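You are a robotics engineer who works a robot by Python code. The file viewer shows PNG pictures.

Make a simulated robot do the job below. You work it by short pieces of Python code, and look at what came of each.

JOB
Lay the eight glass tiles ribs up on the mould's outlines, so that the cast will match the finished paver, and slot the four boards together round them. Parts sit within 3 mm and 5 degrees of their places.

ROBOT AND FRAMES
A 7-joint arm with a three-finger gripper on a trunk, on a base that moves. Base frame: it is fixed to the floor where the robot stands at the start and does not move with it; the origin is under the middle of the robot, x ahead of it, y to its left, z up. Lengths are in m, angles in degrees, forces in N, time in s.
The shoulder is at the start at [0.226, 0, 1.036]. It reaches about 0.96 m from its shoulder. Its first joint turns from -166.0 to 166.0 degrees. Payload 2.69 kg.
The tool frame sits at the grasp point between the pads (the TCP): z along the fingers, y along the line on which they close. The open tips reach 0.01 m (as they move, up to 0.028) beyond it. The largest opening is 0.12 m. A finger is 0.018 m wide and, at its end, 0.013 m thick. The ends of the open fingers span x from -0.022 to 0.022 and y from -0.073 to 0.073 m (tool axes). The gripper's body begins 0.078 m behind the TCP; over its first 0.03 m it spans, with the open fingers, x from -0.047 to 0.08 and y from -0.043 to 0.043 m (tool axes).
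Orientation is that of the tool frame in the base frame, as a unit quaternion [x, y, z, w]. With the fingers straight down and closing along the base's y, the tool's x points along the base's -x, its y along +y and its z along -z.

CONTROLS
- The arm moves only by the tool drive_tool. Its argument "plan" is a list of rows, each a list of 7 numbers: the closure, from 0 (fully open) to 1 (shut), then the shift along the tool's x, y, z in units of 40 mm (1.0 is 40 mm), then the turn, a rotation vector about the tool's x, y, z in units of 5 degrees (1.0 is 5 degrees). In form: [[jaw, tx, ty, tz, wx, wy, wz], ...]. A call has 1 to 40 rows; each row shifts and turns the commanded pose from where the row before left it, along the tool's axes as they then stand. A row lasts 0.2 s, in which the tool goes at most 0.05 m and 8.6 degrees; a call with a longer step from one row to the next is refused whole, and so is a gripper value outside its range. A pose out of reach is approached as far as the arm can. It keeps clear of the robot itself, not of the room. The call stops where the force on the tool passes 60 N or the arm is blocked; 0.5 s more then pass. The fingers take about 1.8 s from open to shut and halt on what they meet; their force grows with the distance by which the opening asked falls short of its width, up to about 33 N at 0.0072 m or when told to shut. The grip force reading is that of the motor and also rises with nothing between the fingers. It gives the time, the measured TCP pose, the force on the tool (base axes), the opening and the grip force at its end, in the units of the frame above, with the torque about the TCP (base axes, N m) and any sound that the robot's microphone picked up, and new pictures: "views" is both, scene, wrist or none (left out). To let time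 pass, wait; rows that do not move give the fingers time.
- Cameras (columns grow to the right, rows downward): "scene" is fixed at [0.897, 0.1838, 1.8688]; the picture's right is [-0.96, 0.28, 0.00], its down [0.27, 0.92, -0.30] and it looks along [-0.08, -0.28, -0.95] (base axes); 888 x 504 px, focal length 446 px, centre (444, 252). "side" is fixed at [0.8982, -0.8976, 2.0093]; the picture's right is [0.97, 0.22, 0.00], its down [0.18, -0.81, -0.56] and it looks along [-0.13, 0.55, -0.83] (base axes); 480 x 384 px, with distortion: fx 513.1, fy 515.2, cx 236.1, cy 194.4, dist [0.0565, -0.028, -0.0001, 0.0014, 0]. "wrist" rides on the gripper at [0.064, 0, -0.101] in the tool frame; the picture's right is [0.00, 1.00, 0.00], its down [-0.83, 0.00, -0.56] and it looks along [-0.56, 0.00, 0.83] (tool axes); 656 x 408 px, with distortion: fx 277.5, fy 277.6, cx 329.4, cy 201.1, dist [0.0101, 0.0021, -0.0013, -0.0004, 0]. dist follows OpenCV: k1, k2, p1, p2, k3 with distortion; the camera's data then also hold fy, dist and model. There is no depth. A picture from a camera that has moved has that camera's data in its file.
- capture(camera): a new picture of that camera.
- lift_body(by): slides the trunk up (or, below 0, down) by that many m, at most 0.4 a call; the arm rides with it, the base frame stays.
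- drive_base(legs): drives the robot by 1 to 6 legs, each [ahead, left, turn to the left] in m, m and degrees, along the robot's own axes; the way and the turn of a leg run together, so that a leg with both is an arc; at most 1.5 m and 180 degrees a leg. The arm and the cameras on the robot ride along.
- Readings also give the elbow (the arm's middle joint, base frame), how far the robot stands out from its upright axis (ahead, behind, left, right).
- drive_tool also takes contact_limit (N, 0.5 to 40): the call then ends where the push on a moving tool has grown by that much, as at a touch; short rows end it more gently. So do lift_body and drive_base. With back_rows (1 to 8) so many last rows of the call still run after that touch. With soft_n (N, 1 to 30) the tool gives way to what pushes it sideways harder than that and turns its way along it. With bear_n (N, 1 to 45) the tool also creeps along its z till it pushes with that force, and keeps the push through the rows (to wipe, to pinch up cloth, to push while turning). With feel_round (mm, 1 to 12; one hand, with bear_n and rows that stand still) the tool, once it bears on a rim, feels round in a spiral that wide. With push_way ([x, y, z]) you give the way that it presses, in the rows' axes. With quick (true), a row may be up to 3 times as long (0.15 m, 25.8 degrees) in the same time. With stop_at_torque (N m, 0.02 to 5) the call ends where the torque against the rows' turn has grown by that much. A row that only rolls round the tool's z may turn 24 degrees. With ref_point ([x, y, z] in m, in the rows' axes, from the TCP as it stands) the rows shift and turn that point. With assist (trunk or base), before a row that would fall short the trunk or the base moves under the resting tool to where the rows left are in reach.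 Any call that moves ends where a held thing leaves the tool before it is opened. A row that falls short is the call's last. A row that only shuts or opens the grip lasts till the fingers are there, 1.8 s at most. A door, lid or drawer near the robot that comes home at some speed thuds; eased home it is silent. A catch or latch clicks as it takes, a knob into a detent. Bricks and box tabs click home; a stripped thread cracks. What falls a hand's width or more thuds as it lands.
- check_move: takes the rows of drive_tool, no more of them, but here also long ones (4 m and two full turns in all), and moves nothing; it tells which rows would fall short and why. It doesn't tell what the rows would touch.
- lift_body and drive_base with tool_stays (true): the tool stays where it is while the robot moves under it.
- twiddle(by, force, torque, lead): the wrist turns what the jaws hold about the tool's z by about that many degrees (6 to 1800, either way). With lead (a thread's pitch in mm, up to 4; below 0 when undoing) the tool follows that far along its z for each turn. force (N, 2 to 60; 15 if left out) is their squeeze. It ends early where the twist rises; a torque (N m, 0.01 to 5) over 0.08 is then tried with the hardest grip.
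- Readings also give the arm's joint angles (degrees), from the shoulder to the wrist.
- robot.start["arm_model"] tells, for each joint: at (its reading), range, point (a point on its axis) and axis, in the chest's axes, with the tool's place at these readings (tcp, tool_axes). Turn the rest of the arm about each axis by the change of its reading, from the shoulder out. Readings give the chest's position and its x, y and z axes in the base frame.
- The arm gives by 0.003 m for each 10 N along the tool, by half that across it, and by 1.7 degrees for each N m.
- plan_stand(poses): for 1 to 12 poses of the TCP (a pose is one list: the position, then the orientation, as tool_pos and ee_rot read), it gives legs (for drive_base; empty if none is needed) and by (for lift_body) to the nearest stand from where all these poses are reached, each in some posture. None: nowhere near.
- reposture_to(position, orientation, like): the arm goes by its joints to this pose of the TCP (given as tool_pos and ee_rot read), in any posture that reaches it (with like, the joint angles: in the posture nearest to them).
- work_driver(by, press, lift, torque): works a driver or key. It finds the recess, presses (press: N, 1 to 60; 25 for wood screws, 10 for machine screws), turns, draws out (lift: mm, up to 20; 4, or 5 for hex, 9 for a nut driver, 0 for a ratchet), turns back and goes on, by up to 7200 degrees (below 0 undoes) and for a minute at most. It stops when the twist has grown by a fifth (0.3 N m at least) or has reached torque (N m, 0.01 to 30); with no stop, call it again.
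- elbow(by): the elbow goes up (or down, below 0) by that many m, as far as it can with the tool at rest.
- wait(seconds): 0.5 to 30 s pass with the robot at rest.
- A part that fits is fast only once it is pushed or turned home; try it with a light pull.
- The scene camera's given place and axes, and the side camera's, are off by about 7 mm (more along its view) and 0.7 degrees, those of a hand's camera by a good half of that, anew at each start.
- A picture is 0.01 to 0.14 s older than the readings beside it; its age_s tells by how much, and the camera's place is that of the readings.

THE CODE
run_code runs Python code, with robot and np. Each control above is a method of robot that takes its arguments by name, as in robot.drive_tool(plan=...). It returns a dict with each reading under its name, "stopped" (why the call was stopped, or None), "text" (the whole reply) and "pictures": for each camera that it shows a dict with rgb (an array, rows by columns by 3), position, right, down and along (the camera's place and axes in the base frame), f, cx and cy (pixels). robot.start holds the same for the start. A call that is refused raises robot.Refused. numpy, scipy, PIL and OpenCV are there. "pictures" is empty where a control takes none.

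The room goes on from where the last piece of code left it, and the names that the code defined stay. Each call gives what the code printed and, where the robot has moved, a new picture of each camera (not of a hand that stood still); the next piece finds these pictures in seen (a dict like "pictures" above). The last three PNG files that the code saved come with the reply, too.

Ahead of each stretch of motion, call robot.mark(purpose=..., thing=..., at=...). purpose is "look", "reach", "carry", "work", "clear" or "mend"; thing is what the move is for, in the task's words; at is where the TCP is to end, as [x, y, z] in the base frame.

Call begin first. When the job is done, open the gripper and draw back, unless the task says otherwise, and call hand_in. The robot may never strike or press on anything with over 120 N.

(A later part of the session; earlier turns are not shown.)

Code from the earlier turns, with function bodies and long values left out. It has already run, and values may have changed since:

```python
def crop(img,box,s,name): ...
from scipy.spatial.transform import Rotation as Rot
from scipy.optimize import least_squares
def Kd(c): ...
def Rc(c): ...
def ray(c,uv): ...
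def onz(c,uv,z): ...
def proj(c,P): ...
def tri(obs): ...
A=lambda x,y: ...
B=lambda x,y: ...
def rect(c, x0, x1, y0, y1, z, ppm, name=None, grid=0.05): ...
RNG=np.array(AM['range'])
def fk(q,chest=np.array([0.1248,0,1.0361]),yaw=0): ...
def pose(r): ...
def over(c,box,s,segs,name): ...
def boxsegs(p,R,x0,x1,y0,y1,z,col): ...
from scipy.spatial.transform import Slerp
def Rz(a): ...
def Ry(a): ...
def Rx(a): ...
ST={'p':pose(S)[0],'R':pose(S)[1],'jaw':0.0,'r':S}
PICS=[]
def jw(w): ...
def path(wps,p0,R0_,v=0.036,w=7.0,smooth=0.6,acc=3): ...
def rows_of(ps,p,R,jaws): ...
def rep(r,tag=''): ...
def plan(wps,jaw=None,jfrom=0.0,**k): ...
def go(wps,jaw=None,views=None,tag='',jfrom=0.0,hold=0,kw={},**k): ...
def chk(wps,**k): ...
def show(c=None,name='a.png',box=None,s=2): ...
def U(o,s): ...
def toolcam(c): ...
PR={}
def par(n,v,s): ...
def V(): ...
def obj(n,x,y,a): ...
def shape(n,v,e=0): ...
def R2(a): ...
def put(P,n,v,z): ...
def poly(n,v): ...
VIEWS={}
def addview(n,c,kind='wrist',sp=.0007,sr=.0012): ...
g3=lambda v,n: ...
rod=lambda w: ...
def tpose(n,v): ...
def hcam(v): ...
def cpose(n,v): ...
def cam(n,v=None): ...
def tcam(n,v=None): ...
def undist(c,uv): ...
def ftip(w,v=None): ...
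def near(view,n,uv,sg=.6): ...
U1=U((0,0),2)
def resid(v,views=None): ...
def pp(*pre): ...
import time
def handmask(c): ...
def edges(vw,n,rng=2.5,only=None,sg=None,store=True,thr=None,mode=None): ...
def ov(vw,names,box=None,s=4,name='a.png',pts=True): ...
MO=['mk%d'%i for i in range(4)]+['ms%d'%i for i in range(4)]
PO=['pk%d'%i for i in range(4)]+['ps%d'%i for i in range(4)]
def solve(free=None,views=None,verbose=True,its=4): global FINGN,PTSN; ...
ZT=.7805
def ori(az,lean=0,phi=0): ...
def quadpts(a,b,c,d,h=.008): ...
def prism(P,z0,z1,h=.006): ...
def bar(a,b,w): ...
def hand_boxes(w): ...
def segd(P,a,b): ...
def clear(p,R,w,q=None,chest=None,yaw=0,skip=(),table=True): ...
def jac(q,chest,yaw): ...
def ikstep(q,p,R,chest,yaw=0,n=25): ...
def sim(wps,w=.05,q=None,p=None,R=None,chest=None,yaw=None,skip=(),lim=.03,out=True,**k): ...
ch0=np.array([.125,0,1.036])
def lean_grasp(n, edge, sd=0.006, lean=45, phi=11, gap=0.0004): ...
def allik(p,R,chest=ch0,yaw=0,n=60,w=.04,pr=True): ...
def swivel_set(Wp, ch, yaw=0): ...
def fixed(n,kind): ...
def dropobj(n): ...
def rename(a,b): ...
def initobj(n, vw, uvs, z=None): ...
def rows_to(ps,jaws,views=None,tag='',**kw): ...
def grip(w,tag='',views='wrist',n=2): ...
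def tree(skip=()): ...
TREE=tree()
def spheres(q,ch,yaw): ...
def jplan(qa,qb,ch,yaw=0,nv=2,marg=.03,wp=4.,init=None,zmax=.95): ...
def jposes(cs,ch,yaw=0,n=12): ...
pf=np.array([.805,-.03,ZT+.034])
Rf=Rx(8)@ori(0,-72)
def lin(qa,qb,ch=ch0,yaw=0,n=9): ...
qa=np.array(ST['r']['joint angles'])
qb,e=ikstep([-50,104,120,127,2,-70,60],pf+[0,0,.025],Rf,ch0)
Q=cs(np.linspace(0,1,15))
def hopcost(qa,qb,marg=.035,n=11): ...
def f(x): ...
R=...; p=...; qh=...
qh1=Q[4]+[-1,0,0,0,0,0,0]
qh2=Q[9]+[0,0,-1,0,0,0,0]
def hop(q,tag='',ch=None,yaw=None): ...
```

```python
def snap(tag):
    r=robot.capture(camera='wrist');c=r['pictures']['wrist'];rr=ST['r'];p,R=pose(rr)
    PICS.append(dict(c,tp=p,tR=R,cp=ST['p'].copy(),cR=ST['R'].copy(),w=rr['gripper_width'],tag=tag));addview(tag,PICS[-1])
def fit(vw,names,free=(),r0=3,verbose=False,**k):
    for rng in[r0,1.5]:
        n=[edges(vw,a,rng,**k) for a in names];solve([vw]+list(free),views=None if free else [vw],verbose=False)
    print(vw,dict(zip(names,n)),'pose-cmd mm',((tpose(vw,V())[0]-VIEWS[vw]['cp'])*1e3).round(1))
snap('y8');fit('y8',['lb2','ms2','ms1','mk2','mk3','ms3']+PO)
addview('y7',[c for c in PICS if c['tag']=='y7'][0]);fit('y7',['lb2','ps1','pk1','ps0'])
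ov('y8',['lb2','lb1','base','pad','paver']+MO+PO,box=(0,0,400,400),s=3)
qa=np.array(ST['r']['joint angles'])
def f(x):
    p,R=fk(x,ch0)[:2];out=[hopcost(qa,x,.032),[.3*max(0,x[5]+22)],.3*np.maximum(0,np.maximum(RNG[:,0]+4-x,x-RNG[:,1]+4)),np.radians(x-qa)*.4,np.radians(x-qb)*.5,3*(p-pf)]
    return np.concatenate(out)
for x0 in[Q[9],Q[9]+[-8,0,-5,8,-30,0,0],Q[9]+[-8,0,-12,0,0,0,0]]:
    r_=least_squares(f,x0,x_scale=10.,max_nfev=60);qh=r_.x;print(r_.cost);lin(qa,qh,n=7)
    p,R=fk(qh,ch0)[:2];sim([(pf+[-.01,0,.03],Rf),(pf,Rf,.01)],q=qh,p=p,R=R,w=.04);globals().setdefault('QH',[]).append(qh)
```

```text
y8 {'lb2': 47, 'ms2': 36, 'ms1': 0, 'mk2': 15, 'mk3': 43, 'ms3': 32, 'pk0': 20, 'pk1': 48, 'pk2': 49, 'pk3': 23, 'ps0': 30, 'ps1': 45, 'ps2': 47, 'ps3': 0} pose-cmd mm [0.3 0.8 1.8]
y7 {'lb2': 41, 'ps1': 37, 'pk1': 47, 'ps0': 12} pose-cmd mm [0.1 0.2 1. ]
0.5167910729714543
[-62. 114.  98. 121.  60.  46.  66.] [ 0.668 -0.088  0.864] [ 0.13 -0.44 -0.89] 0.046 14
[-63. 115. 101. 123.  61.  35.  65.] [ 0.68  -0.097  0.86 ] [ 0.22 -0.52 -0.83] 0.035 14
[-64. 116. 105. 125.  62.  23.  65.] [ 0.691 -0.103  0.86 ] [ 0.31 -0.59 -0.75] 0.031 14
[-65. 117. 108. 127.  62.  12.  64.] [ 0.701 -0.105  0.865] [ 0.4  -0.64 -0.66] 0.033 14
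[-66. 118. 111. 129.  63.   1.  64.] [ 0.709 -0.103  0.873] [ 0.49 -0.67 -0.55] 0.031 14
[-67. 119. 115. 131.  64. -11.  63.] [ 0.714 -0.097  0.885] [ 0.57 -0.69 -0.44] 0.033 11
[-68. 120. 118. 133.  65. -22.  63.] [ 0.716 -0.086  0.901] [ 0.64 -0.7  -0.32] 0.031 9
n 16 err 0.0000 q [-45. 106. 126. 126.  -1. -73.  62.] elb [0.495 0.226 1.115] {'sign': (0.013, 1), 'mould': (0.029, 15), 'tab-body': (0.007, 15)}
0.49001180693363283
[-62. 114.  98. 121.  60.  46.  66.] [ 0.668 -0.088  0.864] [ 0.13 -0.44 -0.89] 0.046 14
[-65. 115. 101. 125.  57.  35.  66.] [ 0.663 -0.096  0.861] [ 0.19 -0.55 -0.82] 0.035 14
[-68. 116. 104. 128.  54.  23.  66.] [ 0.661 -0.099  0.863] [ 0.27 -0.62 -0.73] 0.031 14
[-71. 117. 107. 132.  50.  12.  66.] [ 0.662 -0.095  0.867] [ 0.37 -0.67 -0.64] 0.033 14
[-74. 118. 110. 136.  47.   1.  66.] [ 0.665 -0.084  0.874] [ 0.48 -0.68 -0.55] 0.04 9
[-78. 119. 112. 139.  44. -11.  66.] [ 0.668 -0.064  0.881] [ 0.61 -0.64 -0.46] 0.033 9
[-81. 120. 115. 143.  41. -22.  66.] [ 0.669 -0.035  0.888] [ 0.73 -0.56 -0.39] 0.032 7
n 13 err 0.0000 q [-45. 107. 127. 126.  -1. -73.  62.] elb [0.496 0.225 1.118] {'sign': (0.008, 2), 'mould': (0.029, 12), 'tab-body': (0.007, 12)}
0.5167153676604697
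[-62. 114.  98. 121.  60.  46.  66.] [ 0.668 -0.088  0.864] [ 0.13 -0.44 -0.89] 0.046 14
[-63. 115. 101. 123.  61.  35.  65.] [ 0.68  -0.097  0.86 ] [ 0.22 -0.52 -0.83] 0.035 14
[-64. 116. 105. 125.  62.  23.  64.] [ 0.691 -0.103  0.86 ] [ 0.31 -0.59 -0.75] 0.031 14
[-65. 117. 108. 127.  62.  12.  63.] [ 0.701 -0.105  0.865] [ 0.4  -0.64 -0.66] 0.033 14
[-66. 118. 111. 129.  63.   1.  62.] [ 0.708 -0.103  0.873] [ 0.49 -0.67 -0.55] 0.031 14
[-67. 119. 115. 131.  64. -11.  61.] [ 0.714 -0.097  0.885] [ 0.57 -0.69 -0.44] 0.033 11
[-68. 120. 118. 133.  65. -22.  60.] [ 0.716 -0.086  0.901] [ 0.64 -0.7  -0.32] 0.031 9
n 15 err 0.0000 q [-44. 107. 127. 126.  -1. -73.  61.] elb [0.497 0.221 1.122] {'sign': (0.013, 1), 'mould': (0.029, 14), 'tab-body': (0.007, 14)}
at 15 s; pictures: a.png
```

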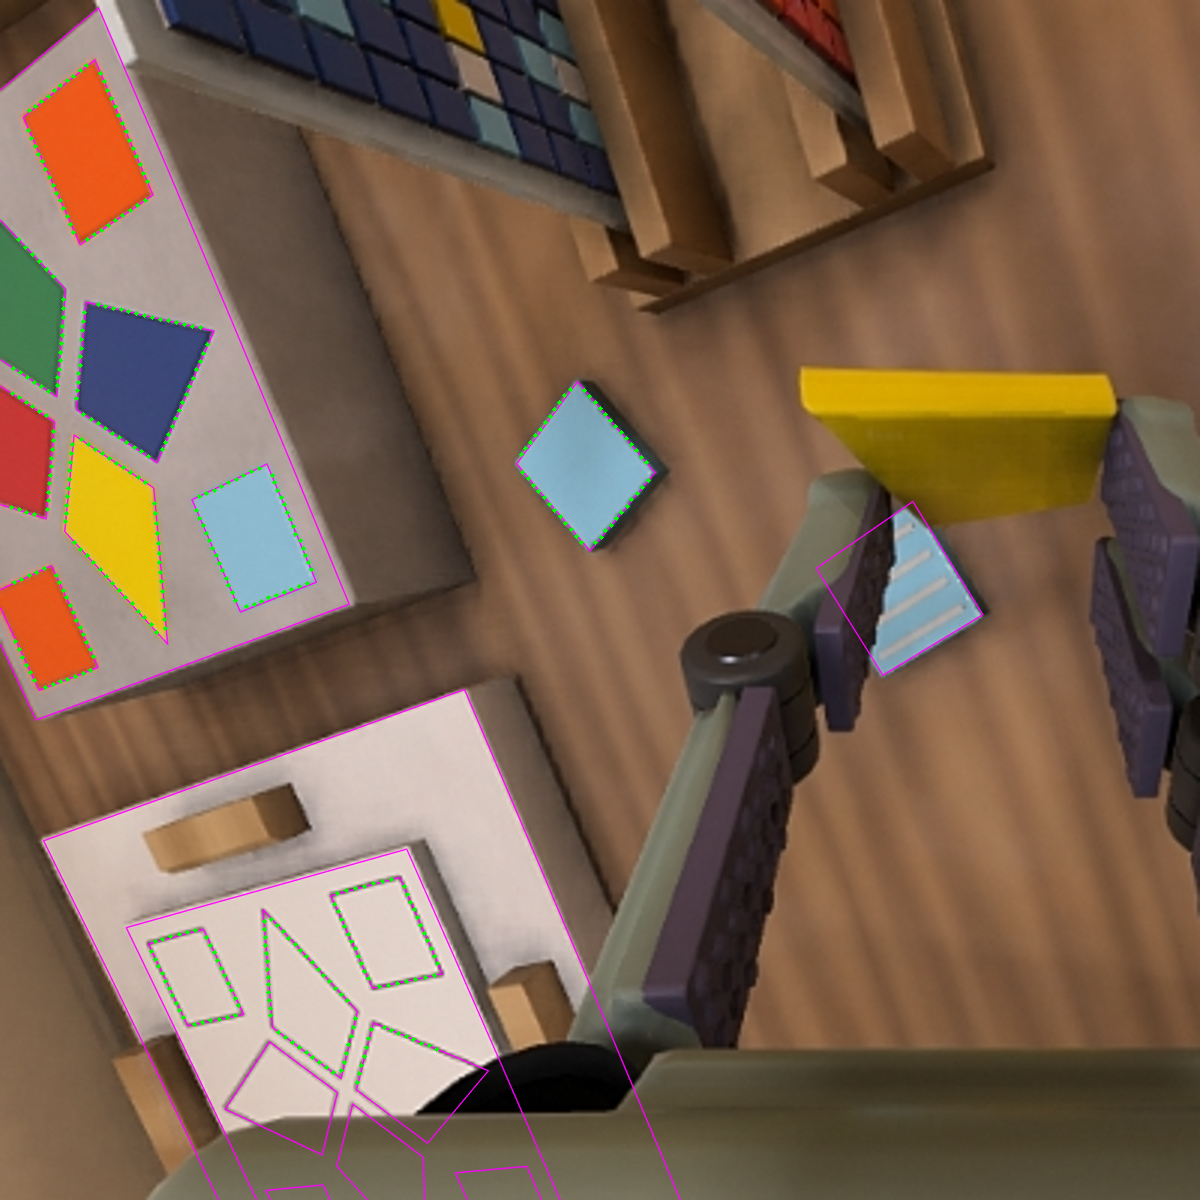

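```python
pG,RG=tpose('y5',V());top=poly('yel',V());TY=(np.vstack([top,top-[0,0,.006]])-pG)@RG
def release_pose(TY,xy,az,L,roll,w=.038,gap=.0015):
    R=Rz(az)@Rx(roll)@ori(0,-L);z=ftip(w)
    fing=np.array([[x,y,zz] for x,ys in[(-.022,(w/2,w/2+.025)),(-.009,(-w/2,-w/2-.025))] for y in ys for zz in(z,)]+[[-.047,y,-.078] for y in(-.02,.02)]+[[-.024,y,-.078] for y in(-.043,.043)])
    hf=(fing@R.T)[:,2];ht=(TY@R.T)[:,2];p=np.r_[xy,ZT+gap-min(hf.min(),ht.min())]
    n=R@np.cross(TY[1]-TY[0],TY[2]-TY[0]);n/=np.linalg.norm(n)
    print('finger',((hf+p[2]-ZT)*1e3).round(1),'tile',((ht+p[2]-ZT)*1e3).round(1),'face normal',n.round(2),'angle',np.degrees(np.arccos(n[2])).round(0))
    return p,R
for roll in[-20,-10,0,10,20]: release_pose(TY,[.80,-.03],0,73,roll)
```

```text
finger [11.4 19.9 10.1  1.5  4.6 18.3 17.5 46.9] tile [26.2 54.3 48.4 13.7 27.9 56.  50.  15.4] face normal [-0.92 -0.27 -0.28] angle 106.0
finger [ 1.5  5.8  7.1  2.8  1.7  8.6 19.3 34.3] tile [16.8 46.3 48.3  9.6 18.7 48.2 50.2 11.5] face normal [-0.92 -0.22 -0.32] angle 109.0
finger [ 1.5  1.5 13.9 13.9  8.5  8.5 30.5 30.5] tile [16.8 46.7 56.6 15.  18.9 48.8 58.7 17.1] face normal [-0.92 -0.16 -0.35] angle 111.0
finger [ 5.8  1.5 24.7 29.  19.6 12.6 45.2 30.3] tile [20.6 50.1 67.7 24.4 22.9 52.3 69.9 26.6] face normal [-0.92 -0.1  -0.37] angle 112.0
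finger [10.1  1.5 34.7 43.3 30.  16.3 58.5 29.1] tile [23.9 52.  76.7 33.1 26.2 54.3 79.  35.4] face normal [-0.92 -0.03 -0.39] angle 113.0
at 15 s; pictures: none, as the robot has not moved
```

```python
def release_pose(TY,xy,az,L,roll,w=.038,gap=.0018,z0=None):
    z0=z0 or ZT;R=Rz(az)@Rx(roll)@ori(0,-L);z=ftip(w)
    fing=np.array([[x,y,z] for x,ys in[(-.022,(w/2,w/2+.02)),(-.009,(-w/2,-w/2-.02))] for y in ys]+[[-.047,y,-.078] for y in(-.018,.018)]+[[-.024,y,-.078] for y in(-.043,.043)])
    hf=(fing@R.T)[:,2];ht=(TY@R.T)[:,2];p=np.r_[xy,z0+gap-min(hf[:4].min(),ht.min())]
    n=R@np.cross(TY[1]-TY[0],TY[2]-TY[0]);n/=np.linalg.norm(n)
    print('hand',((hf+p[2]-z0)*1e3).round(1),'tile',((ht+p[2]-z0)*1e3).round(1),'face normal',n.round(2),'angle',np.degrees(np.arccos(n[2])).round(0))
    return p,R
pf,Rf=release_pose(TY,[.80,-.025],0,75,-12)
qh=QH[0];p,R=fk(qh,ch0)[:2]
Rm=Slerp([0,1],Rot.from_matrix([R,Rf]))(.5).as_matrix()
wp=[(np.array([.765,-.075,.875]),Rm),(pf+[-.003,-.003,.025],Rf),(pf+[0,0,.004],Rf,.012)]
sim(wp,q=qh,p=p,R=R,w=.04)
r=hop(qh,'y9')
sim(wp,w=.04);chk(wp)
```

```text
hand [ 1.8  6.   6.2  2.  -2.7  4.8 13.8 31.7] tile [17.6 46.5 46.5  9.1 19.7 48.5 48.5 11.2] face normal [-0.91 -0.24 -0.34] angle 110.0
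n 16 err 0.0000 q [-55.  96. 122. 127.  11. -67.  51.] elb [0.457 0.276 1.055] {'sign': (0.014, 0), 'tab-body': (-0.003, 15)}
y9 t 16.8 stop None p [ 0.7155 -0.0872  0.9008] err mm [-0.9 -1.   0.1] deg [-0.3 -0.2  0. ] F [0.3, -0.3, -0.2] w 0.0377 f 15.7 q [-68.9, 118.9, 117.1, 132.8, 64.1, -21.1, 63.9] elb [0.3746, 0.2911, 1.194] {}

n 16 err 0.0000 q [-56.  95. 122. 127.  11. -66.  53.] elb [0.454 0.279 1.048] {'sign': (0.014, 0), 'tab-body': (-0.003, 15)}
16 every row is in reach
at 17 s; pictures: scene, wrist, side
```

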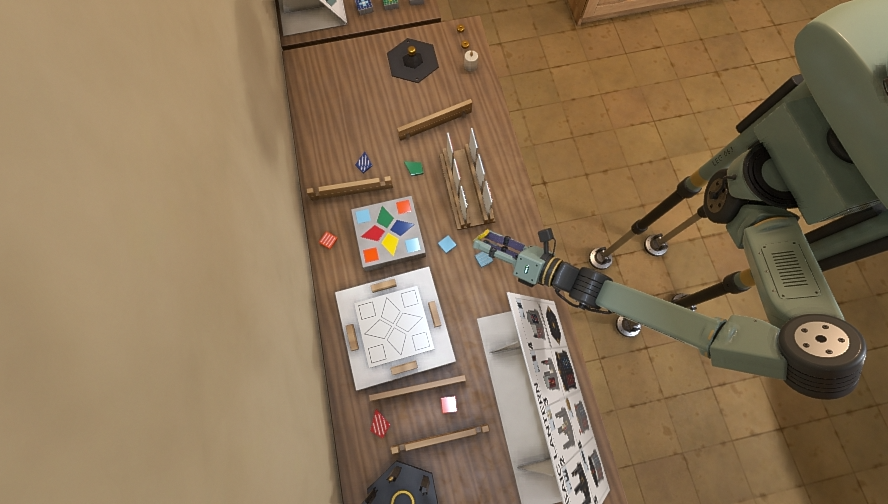

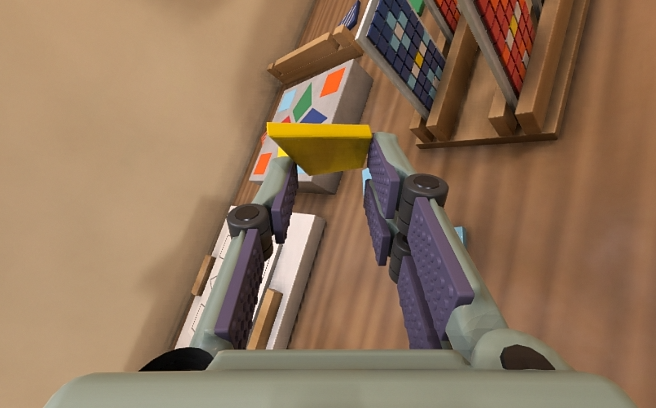

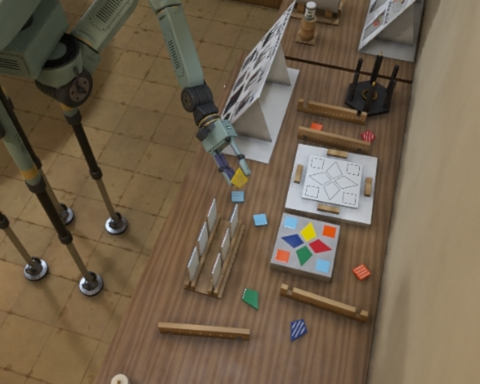

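```python
pf,Rf=release_pose(TY,[.80,-.025],0,72,-11,gap=.0028)
wp=[(np.array([.765,-.08,.875]),Rm),(pf+[-.003,-.003,.028],Rf),(pf+[0,0,.008],Rf,.012)]
sim(wp,w=.04)
r=go(wp,views='both',tag='y10')
addview('y10',PICS[-1]);fit('y10',['lb2','lb1'])
crop(r['pictures']['scene']['rgb'],(420,230,580,330),8,'a.png')
```

```text
hand [ 2.8  6.6  7.7  3.9  4.5 11.4 21.2 37.6] tile [17.8 47.3 48.8 10.1 19.6 49.1 50.6 11.9] face normal [-0.93 -0.22 -0.3 ] angle 107.0
n 16 err 0.0000 q [-55.  99. 121. 128.   6. -64.  53.] elb [0.456 0.276 1.073] {'sign': (0.015, 0), 'tab-body': (0.008, 15)}
y10 t 20.3 stop None p [ 0.7995 -0.025   0.8165] err mm [-0.5  0.  -0.2] deg [0.1 0.  0.2] F [-0.3, 0.2, 0.1] w 0.0377 f 15.2 q [-60.3, 88.8, 114.7, 127.9, 5.8, -63.5, 66.3] elb [0.4342, 0.2984, 1.0104] {}
y10 {'lb2': 39, 'lb1': 0} pose-cmd mm [-0.4 -0.1 -0.7]
at 20 s; pictures: scene, wrist, side, a.png
```

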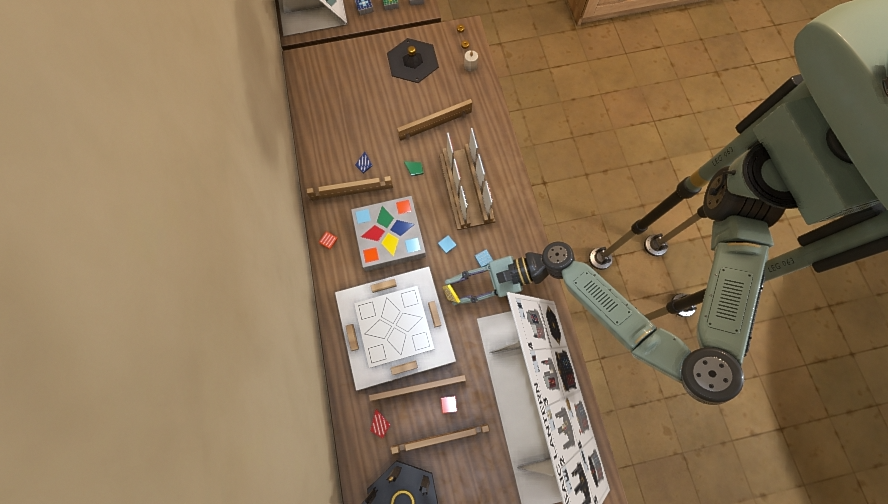

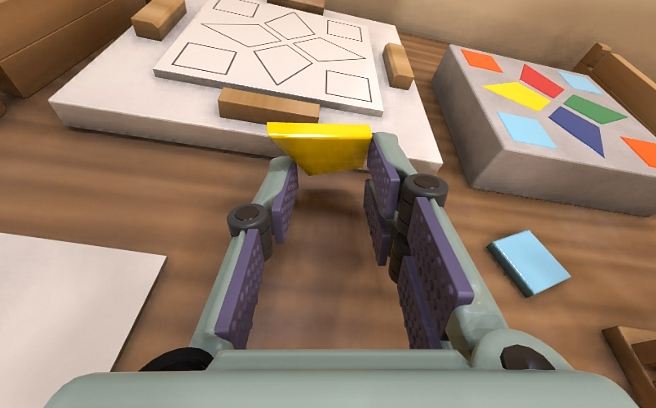

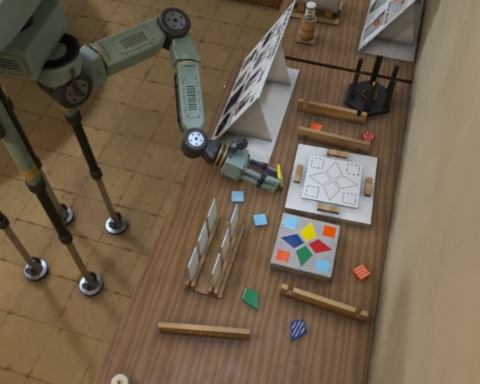

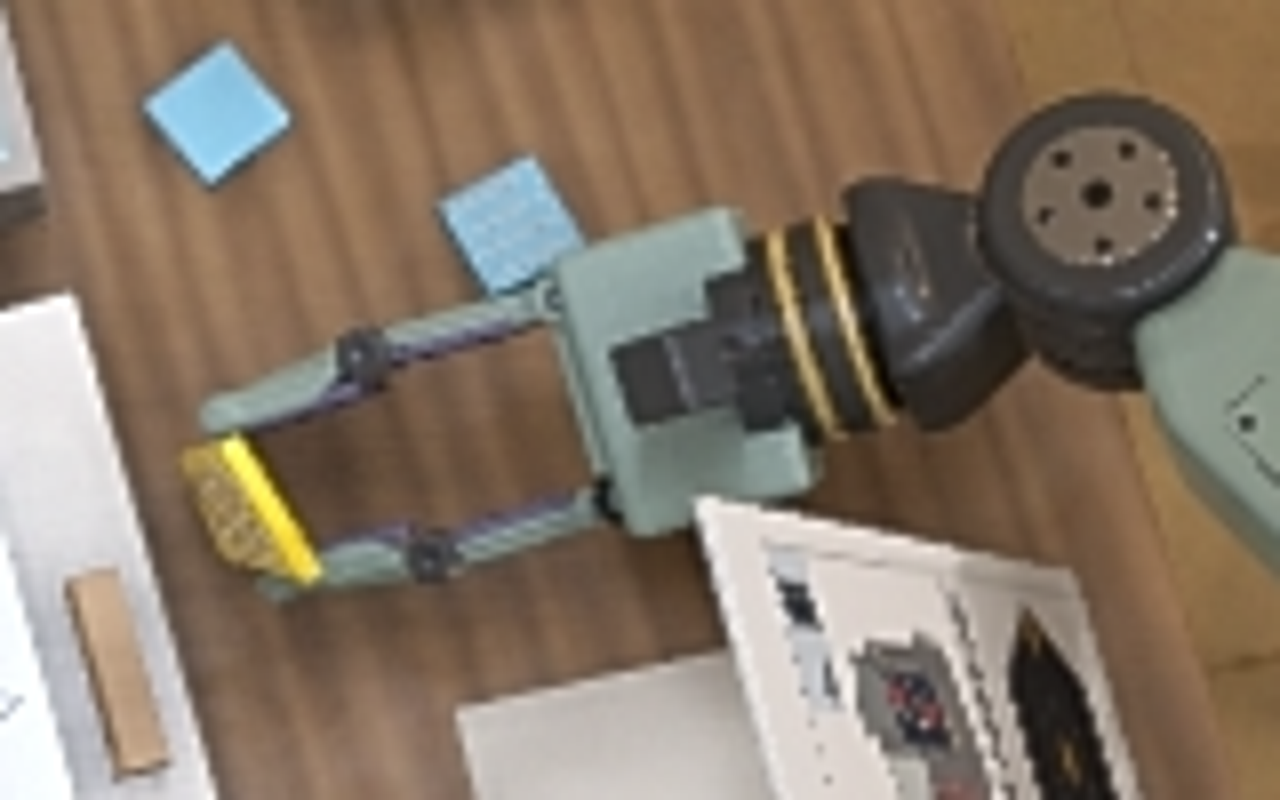

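```python
fit('y10',['lb2']+MO+PO)
r=rows_to([(pf+[0,0,z],Rf) for z in[.005,.0025,.001,0]],[ST['jaw']]*4,None,'y11',contact_limit=3)
if not r['stopped']:
    robot.mark(purpose='work',thing='yellow glass tile',at=pf.tolist())
    r=grip(.068,'y12','both',n=2);print(r['text'][-200:])
    crop(r['pictures']['scene']['rgb'],(420,230,580,330),8,'a.png');show(name='b.png')
```

```text
y10 {'lb2': 39, 'mk0': 38, 'mk1': 47, 'mk2': 47, 'mk3': 46, 'ms0': 19, 'ms1': 45, 'ms2': 41, 'ms3': 29, 'pk0': 35, 'pk1': 43, 'pk2': 43, 'pk3': 41, 'ps0': 33, 'ps1': 49, 'ps2': 24, 'ps3': 22} pose-cmd mm [-1.   1.2  0.4]
y11 t 21.4 stop None p [ 0.8001 -0.0253  0.8092] err mm [ 0.1 -0.3  0.5] deg [ 0.1 -0.1  0. ] F [0.5, 0.2, -0.6] w 0.0377 f 15.8 q [-60.1, 87.9, 115.5, 127.2, 7.0, -63.4, 66.0] elb [0.4329, 0.2977, 1.003] {}
y12 t 22.6 stop None p [ 0.8001 -0.0252  0.8093] err mm [ 0.1 -0.2  0.6] deg [ 0.1 -0.   0. ] F [0.3, 0.2, 0.2] w 0.0686 f 0.0 q [-60.1, 87.9, 115.5, 127.2, 7.0, -63.4, 66.0] elb [0.4329, 0.2977, 1.003] {}
0.613, 0.0]
robot x, y, heading: [-0.0006, -0.0023, -0.1]
stands out: [0.832, 0.306, 0.365, 0.306]
chest position: [0.1256, 0.0, 1.0348]
chest axes: [[1.0, 0.0, 0.0], [0.0, 1.0, 0.0], [0.0, 0.0, 1.0]]
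at 23 s; pictures: scene, wrist, side, a.png, b.png
```

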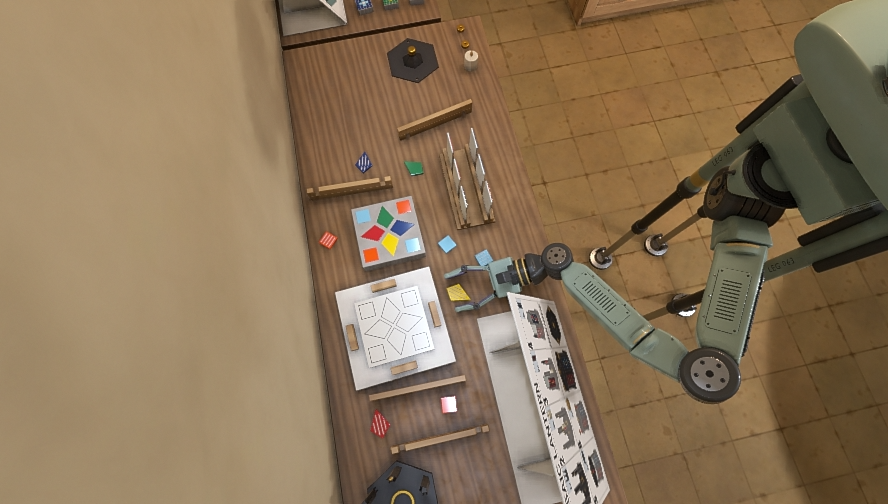

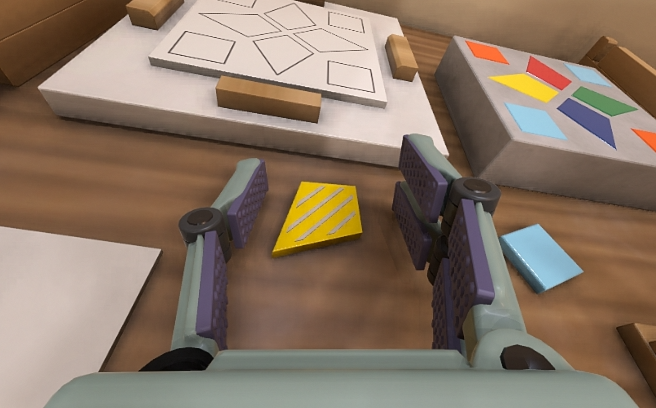

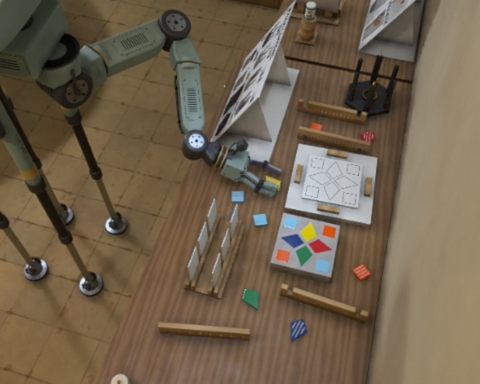

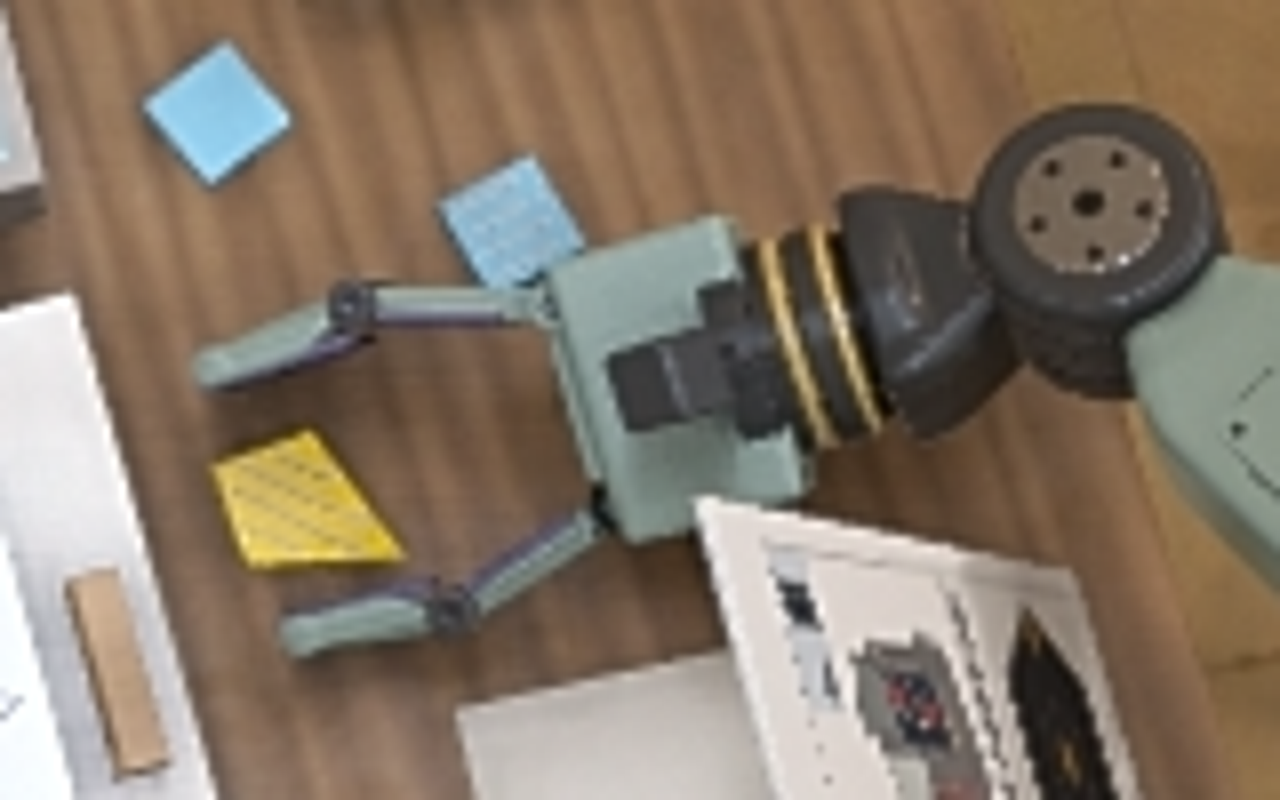

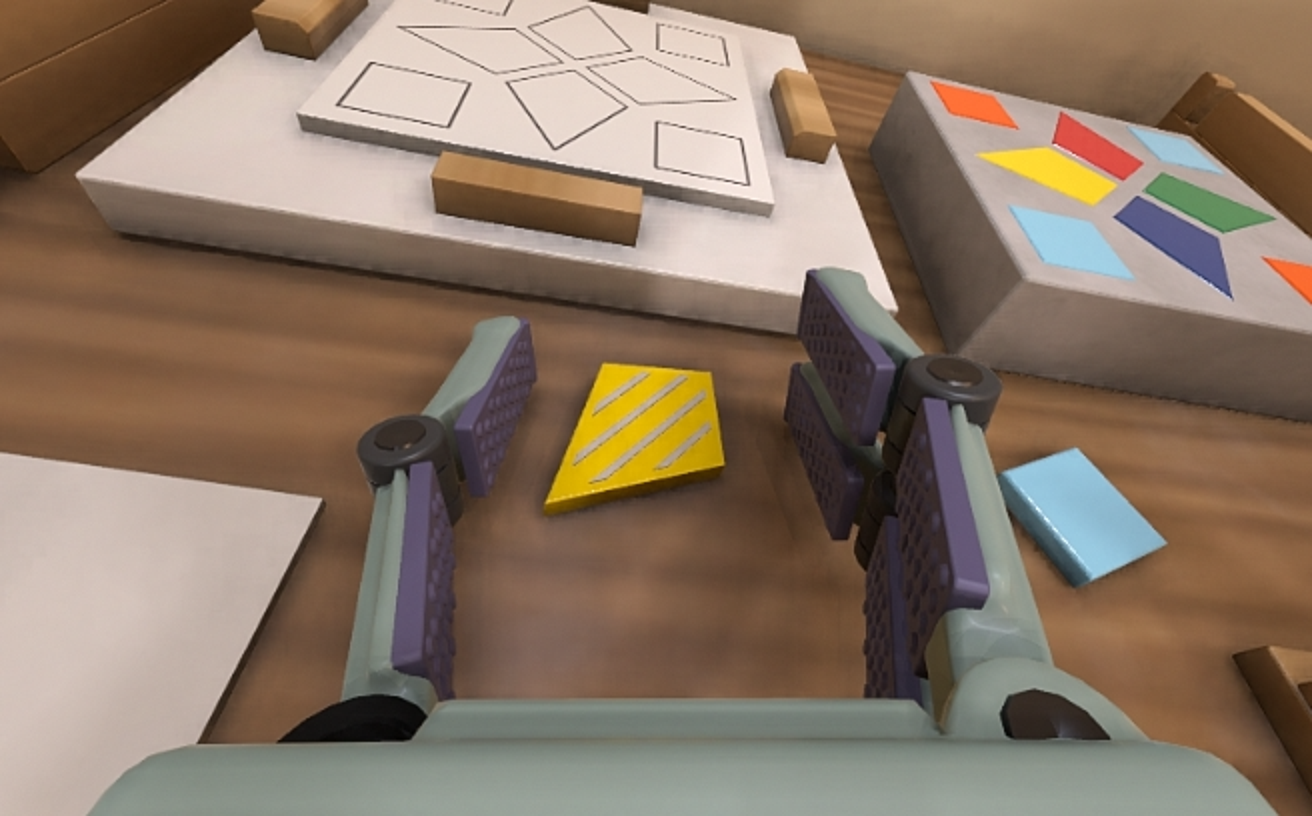

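```python
rename('yel','yel.1');addview('y12',PICS[-1])
initobj('yel','y12',[U1(712,372),U1(603,363),U1(545,503),U1(724,465)])
fit('y12',['lb2']+MO+PO);solve(['yel']);fit('y12',['yel','lb2']+MO+PO,['yel'])
PR['t'][2]=.0006;PR['zt'][1:]=[.7805,.0003]
t0=time.time();solve();print(time.time()-t0);pp('w','zt','t','sq','kd','kh','kl','m','p','yel','lb1','lb2','green')
def hand_boxes(w):
    z=ftip(w);B_=[]
    for x0,x1,s in [(-.009,.009,-1),(-.022,.022,1)]:
        for lo,hi in [((x0,w/2,z-.04),(x1,w/2+.014,z)),((x0-.001,w/2,z-.056),(x1+.001,w/2+.020,z-.036)),((x0,min(w/2,.018),-.08),(x1,max(w/2+.017,.036),z-.05))]:
            lo,hi=np.array(lo),np.array(hi);a=lo*[1,s,1];b=hi*[1,s,1];B_.append((np.minimum(a,b),np.maximum(a,b)))
    return B_+[(np.array(a),np.array(b)) for a,b in[((-.025,-.043,-.125),(.025,.043,-.078)),((-.047,-.02,-.125),(0,.02,-.078)),((.025,-.016,-.13),(.085,.016,-.09))]]
chC=np.array([.39,-.14,1.036])
def rik(p,R,ch,q2=105,fam=-1,pr=True,w=.045,tag=''):
    best=None
    for q7 in[-120,0,120]:
      for q5 in([90,10] if fam<0 else[-90]):
        f=lambda q:np.r_[(fk(q,ch)[0]-p)*100,Rot.from_matrix(R@fk(q,ch)[1].T).as_rotvec()*20,(q[1]-q2)*.003]
        lo=RNG[:,0].copy();hi=RNG[:,1].copy();hi[2]=-20
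        if fam<0: hi[5]=0
        else: lo[5]=0
        r=least_squares(f,[30,q2,-100,80,q5,80*fam,q7],bounds=(lo,hi),max_nfev=40)
        if best is None or r.cost<best.cost: best=r
      if best.cost<1e-4: break
    q=best.x
    if pr:
        c=clear(p,R,w,q,ch);print(tag,q.round(0),'cost %.4f'%best.cost,{k:round(float(x),3) for k,x in c.items() if x<.03})
    return q
for az_ in[13,103,193,283]: rik(np.array([.721,-.091,.81]),ori(az_),ch0,tag='lb1 %d'%az_)
for az_ in[0,90,180,270]: rik(np.array([.978,.012,.835]),ori(az_),chC,tag='mould %d'%az_)
for az_ in[60,90]: rik(np.array([.935,-.025,.835]),Rz(az_)@Rx(-11)@ori(0,-73),chC,tag='flip %d'%az_)
for n,es in[('lb2',[0,3]),('green',[0,2]),('or2',[0,1,3])]:
    for e in es: a=lean_grasp(n,e,lean=36,phi=9);rik(a[0],a[1],chC,tag=n,w=a[3]+.007)
```

```text
y12 {'lb2': 34, 'mk0': 37, 'mk1': 46, 'mk2': 48, 'mk3': 45, 'ms0': 4, 'ms1': 45, 'ms2': 42, 'ms3': 30, 'pk0': 36, 'pk1': 44, 'pk2': 43, 'pk3': 41, 'ps0': 33, 'ps1': 51, 'ps2': 17, 'ps3': 21} pose-cmd mm [-0.4  1.1  0.5]
rms 0.58 med 0.26 3360
y12 {'yel': 56, 'lb2': 34, 'mk0': 37, 'mk1': 46, 'mk2': 47, 'mk3': 45, 'ms0': 4, 'ms1': 45, 'ms2': 42, 'ms3': 30, 'pk0': 36, 'pk1': 44, 'pk2': 43, 'pk3': 41, 'ps0': 33, 'ps1': 51, 'ps2': 16, 'ps3': 21} pose-cmd mm [-0.4  1.2  0.5]
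rms 0.57 med 0.23 3406
9.458416223526001
w_tx=0.0056(0.0002)  w_rx=0.0022(0.0006)  w_ty=-0.0016(0.0002)  w_ry=0.0023(0.0006)  w_tz=-0.0031(0.0003)  w_rz=0.0010(0.0008)
zt=0.7806(0.0003)
t=0.0064(0.0004)
sq=0.0334(0.0001)
kd=0.0227(0.0001)
kh=0.0227(0.0001)
kl=0.0642(0.0002)
m_b=0.1177(0.0004)  m_p=0.0772(0.0003)  m_hb=0.0176(0.0010)  m_hp=0.0246(0.0004)  m_k=0.0055(0.0001)  m_s=0.0521(0.0001)  m_e=0.0003(0.0000)  m_x=0.9779(0.0007)  m_y=0.0117(0.0004)  m_a=-0.2516(0.0655)
p_h=0.0388(0.0004)  p_x=0.9335(0.0006)  p_y=-0.2175(0.0004)  p_a=-2.3229(0.0640)
yel_x=0.8151(0.0004)  yel_y=-0.0283(0.0003)  yel_a=138.4369(0.2023)
lb1_x=0.7204(0.0004)  lb1_y=-0.0914(0.0003)  lb1_a=12.7839(0.5409)
lb2_x=0.7985(0.0004)  lb2_y=-0.1525(0.0003)  lb2_a=22.3767(0.1999)
green_x=0.8187(0.0007)  green_y=-0.3784(0.0007)  green_a=-50.7447(1.2007)
lb1 13 [  61.  105. -101.  103.  103.  -76. -154.] cost 0.0000 {}
lb1 103 [  61.  105. -101.  103.  103.  -76.  116.] cost 0.0000 {}
lb1 193 [  61.  105. -101.  103.  103.  -76.   26.] cost 0.0000 {}
lb1 283 [  61.  105. -101.  103.  103.  -76.  -64.] cost 0.0000 {'rack': 0.014}
mould 0 [  33.  105.  -98.  101.  103.  -80. -114.] cost 0.0000 {'mould': 0.003}
mould 90 [ 32. 107. -99. 101. 105. -78. 156.] cost 0.0000 {'mould': 0.003}
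mould 180 [ 33. 105. -98. 101. 103. -80.  66.] cost 0.0000 {'mould': 0.003}
mould 270 [ 33. 105. -98. 101. 103. -80. -24.] cost 0.0000 {'mould': 0.003}
flip 60 [  69.  105. -123.  132.  -83.  -18.  -27.] cost 0.0000 {'rack': 0.011, 'arm-rack': 0.008, 'paver': 0.006, 'mould': 0.007, 'tab-body': 0.029}
flip 90 [  61.  105. -123.  111. -160.  -42.   43.] cost 0.0000 {'paver': 0.0, 'mould': 0.007, 'tab-body': 0.029}
az 22.4 width 0.0334 single corner h 0.0027 outer 0.0007
lb2 [  45.  105. -105.  116.  117. -101. -133.] cost 0.0000 {'rack': 0.02, 'paver': 0.011}
az -67.6 width 0.0334 single corner h 0.0027 outer 0.0007
lb2 [  76.  105. -105.  120.  136.  -70.  -82.] cost 0.0000 {'rack': 0.012, 'paver': 0.005}
az -95.7 width 0.0366 single corner h 0.0022 outer 0.0002
green [  94.  105. -109.   98.  141.  -78.  -93.] cost 0.0000 {'b1': 0.018}
az 100.6 width 0.0383 single corner h 0.002 outer -0.0001
green [  91.  105. -103.  144.   57.  -90.  140.] cost 0.0000 {'rack': 0.004}
az -10.8 width 0.0334 single corner h 0.0027 outer 0.0007
or2 [  -9.  100. -118.   55.  145.  -96. -112.] cost 0.0001 {'b3': 0.002, 'b4': 0.011}
az 79.2 width 0.0334 single corner h 0.0027 outer 0.0007
or2 [ -20.   96. -105.   65.   96. -115. -172.] cost 0.2600 {'arm-sign': 0.009, 'b3': 0.013, 'b4': 0.014}
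az -100.8 width 0.0334 single corner h 0.0027 outer 0.0007
or2 [  27.  103. -104.  110.  108.  -36.   -2.] cost 0.0000 {'mould': 0.029, 'b3': 0.0}
at 23 s; pictures: none, as the robot has not moved
```

```python
def tabd(C,r):
    ex=.556+.075*C[:,1]-C[:,0];ez=C[:,2]-ZT
    return np.where((ex>0)&(ez>0),np.hypot(ex,ez),np.where(ez>0,ez,np.where(ex>0,np.where(ez>-.1,ex,np.hypot(ex,ez+.1)),ez)))-r
def segcost(qa,qb,ch=ch0,marg=.05,n=9,wt=2.):
    out=[];Ps=[]
    for q in np.linspace(qa,qb,n):
        p,R,C,r=spheres(q,ch,0);Ps.append(p)
        if len(Ps)>1: out+=[40*np.maximum(0,marg-(TREE.query(C)[0]-r)),40*np.maximum(0,marg-tabd(C,r)),30*np.maximum(0,ch[0]+.16-C[:15,0])]
    Ps=np.array(Ps);out.append(wt*np.diff(Ps,axis=0).ravel()*3)
    out.append([40*max(0,segd(p[None],Ps[0],Ps[-1])-.12) for p in Ps]);out.append(40*np.maximum(0,min(Ps[0,2],Ps[-1,2])-.03-Ps[:,2]))
    out.append(np.radians(qb-qa)*[.4,.4,.3,.4,.25,.3,.2]);out.append(.2*np.maximum(0,np.maximum(RNG[:,0]+6-qb,qb-RNG[:,1]+6)))
    return np.concatenate(out)
def lin(qa,qb,ch=ch0,yaw=0,n=9):
    for q in np.linspace(qa,qb,n):
        p,R,C,rr=spheres(q,ch,yaw);d=TREE.query(C)[0]-rr;print(q.round(0),p.round(3),R[:,2].round(2),d.min().round(3),d.argmin(),tabd(C,rr).min().round(3),'elb',C[19].round(2))
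pu,Ru=np.array([.765,-.075,.90]),Rx(-5)@ori(5,-72)
wpu=[(ST['p']+[-.003,-.002,.03],ST['R'],.02),(pu,Ru)]
qu=sim(wpu,w=.068)[0]
pe=np.array([.56,-.17,.985])
def f(x):
    a,b,c=x[:7],x[7:14],x[14:]
    p,R=fk(c,ch0)[:2]
    return np.r_[segcost(qu,a),segcost(a,b),segcost(b,c),8*(p-pe),.2*max(0,45-c[5]),.05*(c[1]-108),.02*(c[6]-30),.5*(R[:,2]-[0,0,-1])]
def f2(x):
    a,c=x[:7],x[7:];p,R=fk(c,ch0)[:2]
    return np.r_[segcost(qu,a),segcost(a,c,n=13),8*(p-pe),.2*max(0,35-c[5]),.05*(c[1]-108),.02*(c[6]-30),.5*(R[:,2]-[0,0,-1])]
r2=least_squares(f2,np.r_[[30,22,-30,120,-10,-60,60],[85,108,-90,125,-60,50,30]],x_scale=15.,max_nfev=40);print(r2.cost)
lin(qu,r2.x[:7],n=7);lin(r2.x[:7],r2.x[7:],n=9)
r3=least_squares(f,np.r_[[0,22,0,120,0,-60,60],[80,80,-85,125,-20,-40,50],[85,108,-90,125,-60,60,30]],x_scale=15.,max_nfev=40);print(r3.cost)
lin(qu,r3.x[:7],n=7);lin(r3.x[:7],r3.x[7:14],n=7);lin(r3.x[7:14],r3.x[14:],n=7)
```

```text
n 6 err 0.0000 q [-51.  96. 104. 136. -12. -84.  72.] elb [0.479 0.256 1.065] {'tab-body': (0.011, 0)}
7.574967015822069
[-51.  96. 104. 136. -12. -84.  72.] [ 0.765 -0.074  0.901] [ 0.95  0.06 -0.32] 0.057 8 0.093 elb [0.48 0.26 1.07]
[-53.  83.  88. 137. -26. -79.  57.] [ 0.752 -0.119  0.927] [ 0.88 -0.14 -0.45] 0.043 2 0.109 elb [0.47 0.26 0.99]
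[-55.  70.  71. 137. -41. -74.  43.] [ 0.738 -0.134  0.983] [ 0.81 -0.37 -0.44] 0.06 0 0.122 elb [0.45 0.26 0.92]
[-57.  57.  55. 137. -55. -69.  29.] [ 0.722 -0.107  1.054] [ 0.77 -0.57 -0.28] 0.06 10 0.103 elb [0.42 0.25 0.86]
[-59.  44.  39. 138. -70. -64.  14.] [ 0.696 -0.034  1.117] [ 0.76 -0.64 -0.  ] 0.078 10 0.12 elb [0.38 0.22 0.8 ]
[-61.  31.  22. 138. -84. -59.   0.] [0.649 0.073 1.154] [ 0.77 -0.56  0.3 ] 0.103 1 0.155 elb [0.34 0.18 0.75]
[-63.  18.   6. 139. -98. -54. -14.] [0.574 0.19  1.155] [ 0.76 -0.34  0.56] 0.162 1 0.193 elb [0.29 0.13 0.71]
[-63.  18.   6. 139. -98. -54. -14.] [0.574 0.19  1.155] [ 0.76 -0.34  0.56] 0.162 1 0.193 elb [0.29 0.13 0.71]
[-38.  23.  -9. 138. -85. -43. -10.] [0.602 0.182 1.216] [ 0.66 -0.22  0.71] 0.168 21 0.136 elb [0.36 0.11 0.72]
[-13.  28. -24. 138. -71. -32.  -5.] [0.612 0.178 1.264] [ 0.52 -0.05  0.85] 0.114 19 0.075 elb [0.42 0.06 0.73]
[ 11.  33. -39. 137. -58. -21.  -1.] [0.618 0.179 1.277] [0.4  0.18 0.9 ] 0.098 21 0.039 elb [ 0.45 -0.02  0.75]
[ 36.  38. -54. 136. -44. -10.   4.] [0.634 0.171 1.247] [0.36 0.42 0.83] 0.115 13 0.043 elb [ 0.43 -0.12  0.77]
[ 61.  43. -69. 136. -31.   1.   9.] [0.655 0.134 1.182] [0.4  0.6  0.69] 0.07 10 0.086 elb [ 0.38 -0.21  0.78]
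[ 86.  48. -84. 135. -17.  13.  13.] [0.662 0.06  1.104] [0.5  0.67 0.55] 0.062 4 0.113 elb [ 0.28 -0.27  0.8 ]
[111.  53. -99. 135.  -4.  24.  18.] [ 0.636 -0.038  1.032] [0.62 0.61 0.49] 0.067 10 0.089 elb [ 0.16 -0.28  0.81]
[ 136.   58. -114.  134.   10.   35.   22.] [ 0.57  -0.142  0.977] [0.74 0.41 0.52] 0.104 14 0.068 elb [ 0.03 -0.23  0.83]
1.7494361242324357
[-51.  96. 104. 136. -12. -84.  72.] [ 0.765 -0.074  0.901] [ 0.95  0.06 -0.32] 0.057 8 0.093 elb [0.48 0.26 1.07]
[-49.  86.  90. 135. -23. -87.  64.] [ 0.76  -0.113  0.93 ] [ 0.9  -0.02 -0.43] 0.045 4 0.117 elb [0.49 0.25 1.01]
[-47.  77.  75. 134. -35. -89.  56.] [ 0.751 -0.135  0.96 ] [ 0.84 -0.14 -0.53] 0.06 2 0.13 elb [0.49 0.23 0.96]
[-45.  67.  61. 133. -46. -91.  48.] [ 0.737 -0.139  0.988] [ 0.75 -0.31 -0.58] 0.062 0 0.087 elb [0.49 0.22 0.91]
[-43.  57.  47. 132. -58. -93.  40.] [ 0.721 -0.125  1.011] [ 0.65 -0.49 -0.58] 0.066 10 0.056 elb [0.47 0.2  0.86]
[-41.  48.  32. 130. -70. -95.  32.] [ 0.702 -0.094  1.024] [ 0.56 -0.66 -0.49] 0.051 10 0.05 elb [0.45 0.17 0.82]
[-39.  38.  18. 129. -81. -98.  23.] [ 0.678 -0.051  1.025] [ 0.49 -0.8  -0.35] 0.049 6 0.071 elb [0.43 0.15 0.77]
[-39.  38.  18. 129. -81. -98.  23.] [ 0.678 -0.051  1.025] [ 0.49 -0.8  -0.35] 0.049 6 0.071 elb [0.43 0.15 0.77]
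[-19.  34.   2. 130. -79. -86.  24.] [ 0.685 -0.096  1.094] [ 0.49 -0.87  0.  ] 0.07 10 0.05 elb [0.44 0.08 0.76]
[ -0.  29. -14. 132. -77. -74.  24.] [ 0.689 -0.111  1.136] [ 0.49 -0.82  0.31] 0.087 21 0.055 elb [0.43 0.01 0.74]
[ 19.  25. -30. 133. -75. -61.  25.] [ 0.696 -0.108  1.147] [ 0.52 -0.68  0.51] 0.081 13 0.058 elb [ 0.4  -0.04  0.72]
[ 38.  21. -46. 134. -73. -49.  25.] [ 0.706 -0.098  1.132] [ 0.59 -0.52  0.61] 0.072 13 0.065 elb [ 0.36 -0.07  0.71]
[ 57.  17. -63. 135. -71. -37.  25.] [ 0.711 -0.085  1.105] [ 0.67 -0.37  0.64] 0.074 13 0.07 elb [ 0.32 -0.08  0.7 ]
[ 77.  12. -79. 136. -69. -25.  26.] [ 0.709 -0.07   1.081] [ 0.72 -0.24  0.65] 0.071 8 0.073 elb [ 0.28 -0.07  0.69]
[ 77.  12. -79. 136. -69. -25.  26.] [ 0.709 -0.07   1.081] [ 0.72 -0.24  0.65] 0.071 8 0.073 elb [ 0.28 -0.07  0.69]
[ 84.  28. -78. 135. -65. -13.  26.] [ 0.707 -0.068  1.121] [0.69 0.06 0.72] 0.093 4 0.085 elb [ 0.28 -0.17  0.72]
[ 91.  44. -78. 134. -60.  -0.  27.] [ 0.7   -0.062  1.129] [0.71 0.36 0.61] 0.102 4 0.122 elb [ 0.26 -0.25  0.78]
[ 98.  59. -77. 133. -56.  12.  28.] [ 0.689 -0.065  1.11 ] [0.74 0.57 0.36] 0.098 2 0.179 elb [ 0.22 -0.32  0.86]
[105.  75. -77. 132. -52.  25.  29.] [ 0.669 -0.084  1.074] [0.76 0.65 0.01] 0.104 14 0.239 elb [ 0.17 -0.35  0.95]
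[112.  91. -76. 131. -48.  37.  29.] [ 0.633 -0.119  1.032] [ 0.71  0.6  -0.37] 0.104 4 0.205 elb [ 0.12 -0.35  1.05]
[119. 107. -75. 130. -43.  50.  30.] [ 0.578 -0.163  0.998] [ 0.56  0.45 -0.69] 0.083 14 0.171 elb [ 0.09 -0.32  1.15]
at 23 s; pictures: none, as the robot has not moved
```

```python
def f(x):
    a,b,c=x[:7],x[7:14],x[14:];p,R=fk(c,ch0)[:2]
    return np.r_[segcost(qu,a,marg=.045,n=7),segcost(a,b,marg=.045,n=7),segcost(b,c,marg=.045,n=9),5*(p-pe),.2*max(0,30-c[5]),.03*(c[1]-108),.01*(c[6]-30),1.*(R[:,2]-[0,0,-1])]
RS=[]
for x0 in[np.r_[[-45,12,55,127,0,-60,60],[85,14,-72,127,-10,-55,50],[95,105,-90,125,-50,45,30]],np.r_[[5,12,5,127,0,-60,60],[95,50,-90,127,-10,-50,50],[95,105,-90,125,-50,45,30]],np.r_[[-60,30,80,127,0,-60,60],[70,8,-60,127,-30,-55,50],[95,105,-90,125,-50,45,30]]]:
    r3=least_squares(f,x0,x_scale=15.,max_nfev=70);print('cost',r3.cost);RS.append(r3)
r3=min(RS,key=lambda r:r.cost)
lin(qu,r3.x[:7],n=6);lin(r3.x[:7],r3.x[7:14],n=6);lin(r3.x[7:14],r3.x[14:],n=8)
```

```text
cost 1.841694593061605
cost 1.8431614681660349
cost 2.1174306446759075
[-51.  96. 104. 136. -12. -84.  72.] [ 0.765 -0.074  0.901] [ 0.95  0.06 -0.32] 0.057 8 0.093 elb [0.48 0.26 1.07]
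[-48.  84.  87. 135. -24. -85.  60.] [ 0.761 -0.13   0.939] [ 0.9  -0.08 -0.43] 0.045 4 0.124 elb [0.49 0.24 1.  ]
[-45.  73.  70. 133. -37. -86.  49.] [ 0.751 -0.157  0.982] [ 0.83 -0.26 -0.5 ] 0.051 0 0.108 elb [0.49 0.22 0.94]
[-42.  61.  53. 132. -49. -86.  37.] [ 0.74  -0.153  1.021] [ 0.74 -0.46 -0.49] 0.079 0 0.061 elb [0.49 0.2  0.88]
[-39.  49.  36. 130. -62. -87.  26.] [ 0.729 -0.12   1.045] [ 0.65 -0.65 -0.4 ] 0.061 10 0.043 elb [0.46 0.17 0.82]
[-36.  37.  19. 129. -74. -88.  14.] [ 0.714 -0.064  1.048] [ 0.59 -0.78 -0.23] 0.044 6 0.066 elb [0.43 0.14 0.77]
[-36.  37.  19. 129. -74. -88.  14.] [ 0.714 -0.064  1.048] [ 0.59 -0.78 -0.23] 0.044 6 0.066 elb [0.43 0.14 0.77]
[-15.  32.   4. 129. -71. -68.  16.] [ 0.729 -0.108  1.128] [ 0.58 -0.78  0.22] 0.072 8 0.051 elb [0.44 0.06 0.75]
[  5.  26. -11. 128. -68. -48.  17.] [ 0.739 -0.112  1.165] [ 0.59 -0.6   0.54] 0.066 13 0.046 elb [ 0.42 -0.01  0.73]
[ 26.  21. -26. 128. -65. -28.  19.] [ 0.748 -0.099  1.155] [ 0.64 -0.34  0.69] 0.066 13 0.05 elb [ 0.37 -0.06  0.71]
[ 47.  15. -41. 128. -61.  -8.  20.] [ 0.747 -0.08   1.117] [ 0.68 -0.08  0.73] 0.085 8 0.049 elb [ 0.32 -0.07  0.7 ]
[ 68.  10. -56. 128. -58.  11.  22.] [ 0.727 -0.061  1.077] [0.68 0.14 0.72] 0.07 4 0.045 elb [ 0.28 -0.06  0.68]
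[ 68.  10. -56. 128. -58.  11.  22.] [ 0.727 -0.061  1.077] [0.68 0.14 0.72] 0.07 4 0.045 elb [ 0.28 -0.06  0.68]
[ 72.  23. -57. 127. -58.  22.  23.] [ 0.712 -0.037  1.114] [0.59 0.43 0.68] 0.067 4 0.064 elb [ 0.3  -0.14  0.71]
[ 76.  37. -58. 126. -58.  33.  24.] [ 0.697 -0.015  1.123] [0.53 0.68 0.5 ] 0.066 4 0.095 elb [ 0.31 -0.22  0.76]
[ 80.  50. -59. 125. -58.  44.  25.] [ 0.683 -0.005  1.108] [0.5  0.84 0.22] 0.056 2 0.141 elb [ 0.3  -0.28  0.82]
[ 85.  64. -60. 123. -58.  55.  26.] [ 0.668 -0.015  1.08 ] [ 0.48  0.87 -0.13] 0.045 14 0.195 elb [ 0.29 -0.33  0.89]
[ 89.  77. -61. 122. -58.  65.  27.] [ 0.648 -0.045  1.049] [ 0.44  0.76 -0.48] 0.065 14 0.222 elb [ 0.26 -0.35  0.97]
[ 93.  91. -62. 121. -58.  76.  28.] [ 0.62  -0.093  1.028] [ 0.36  0.53 -0.77] 0.119 14 0.199 elb [ 0.24 -0.36  1.06]
[ 97. 104. -63. 120. -58.  87.  29.] [ 0.581 -0.149  1.026] [ 0.22  0.23 -0.95] 0.103 14 0.188 elb [ 0.21 -0.35  1.14]
at 23 s; pictures: none, as the robot has not moved
```

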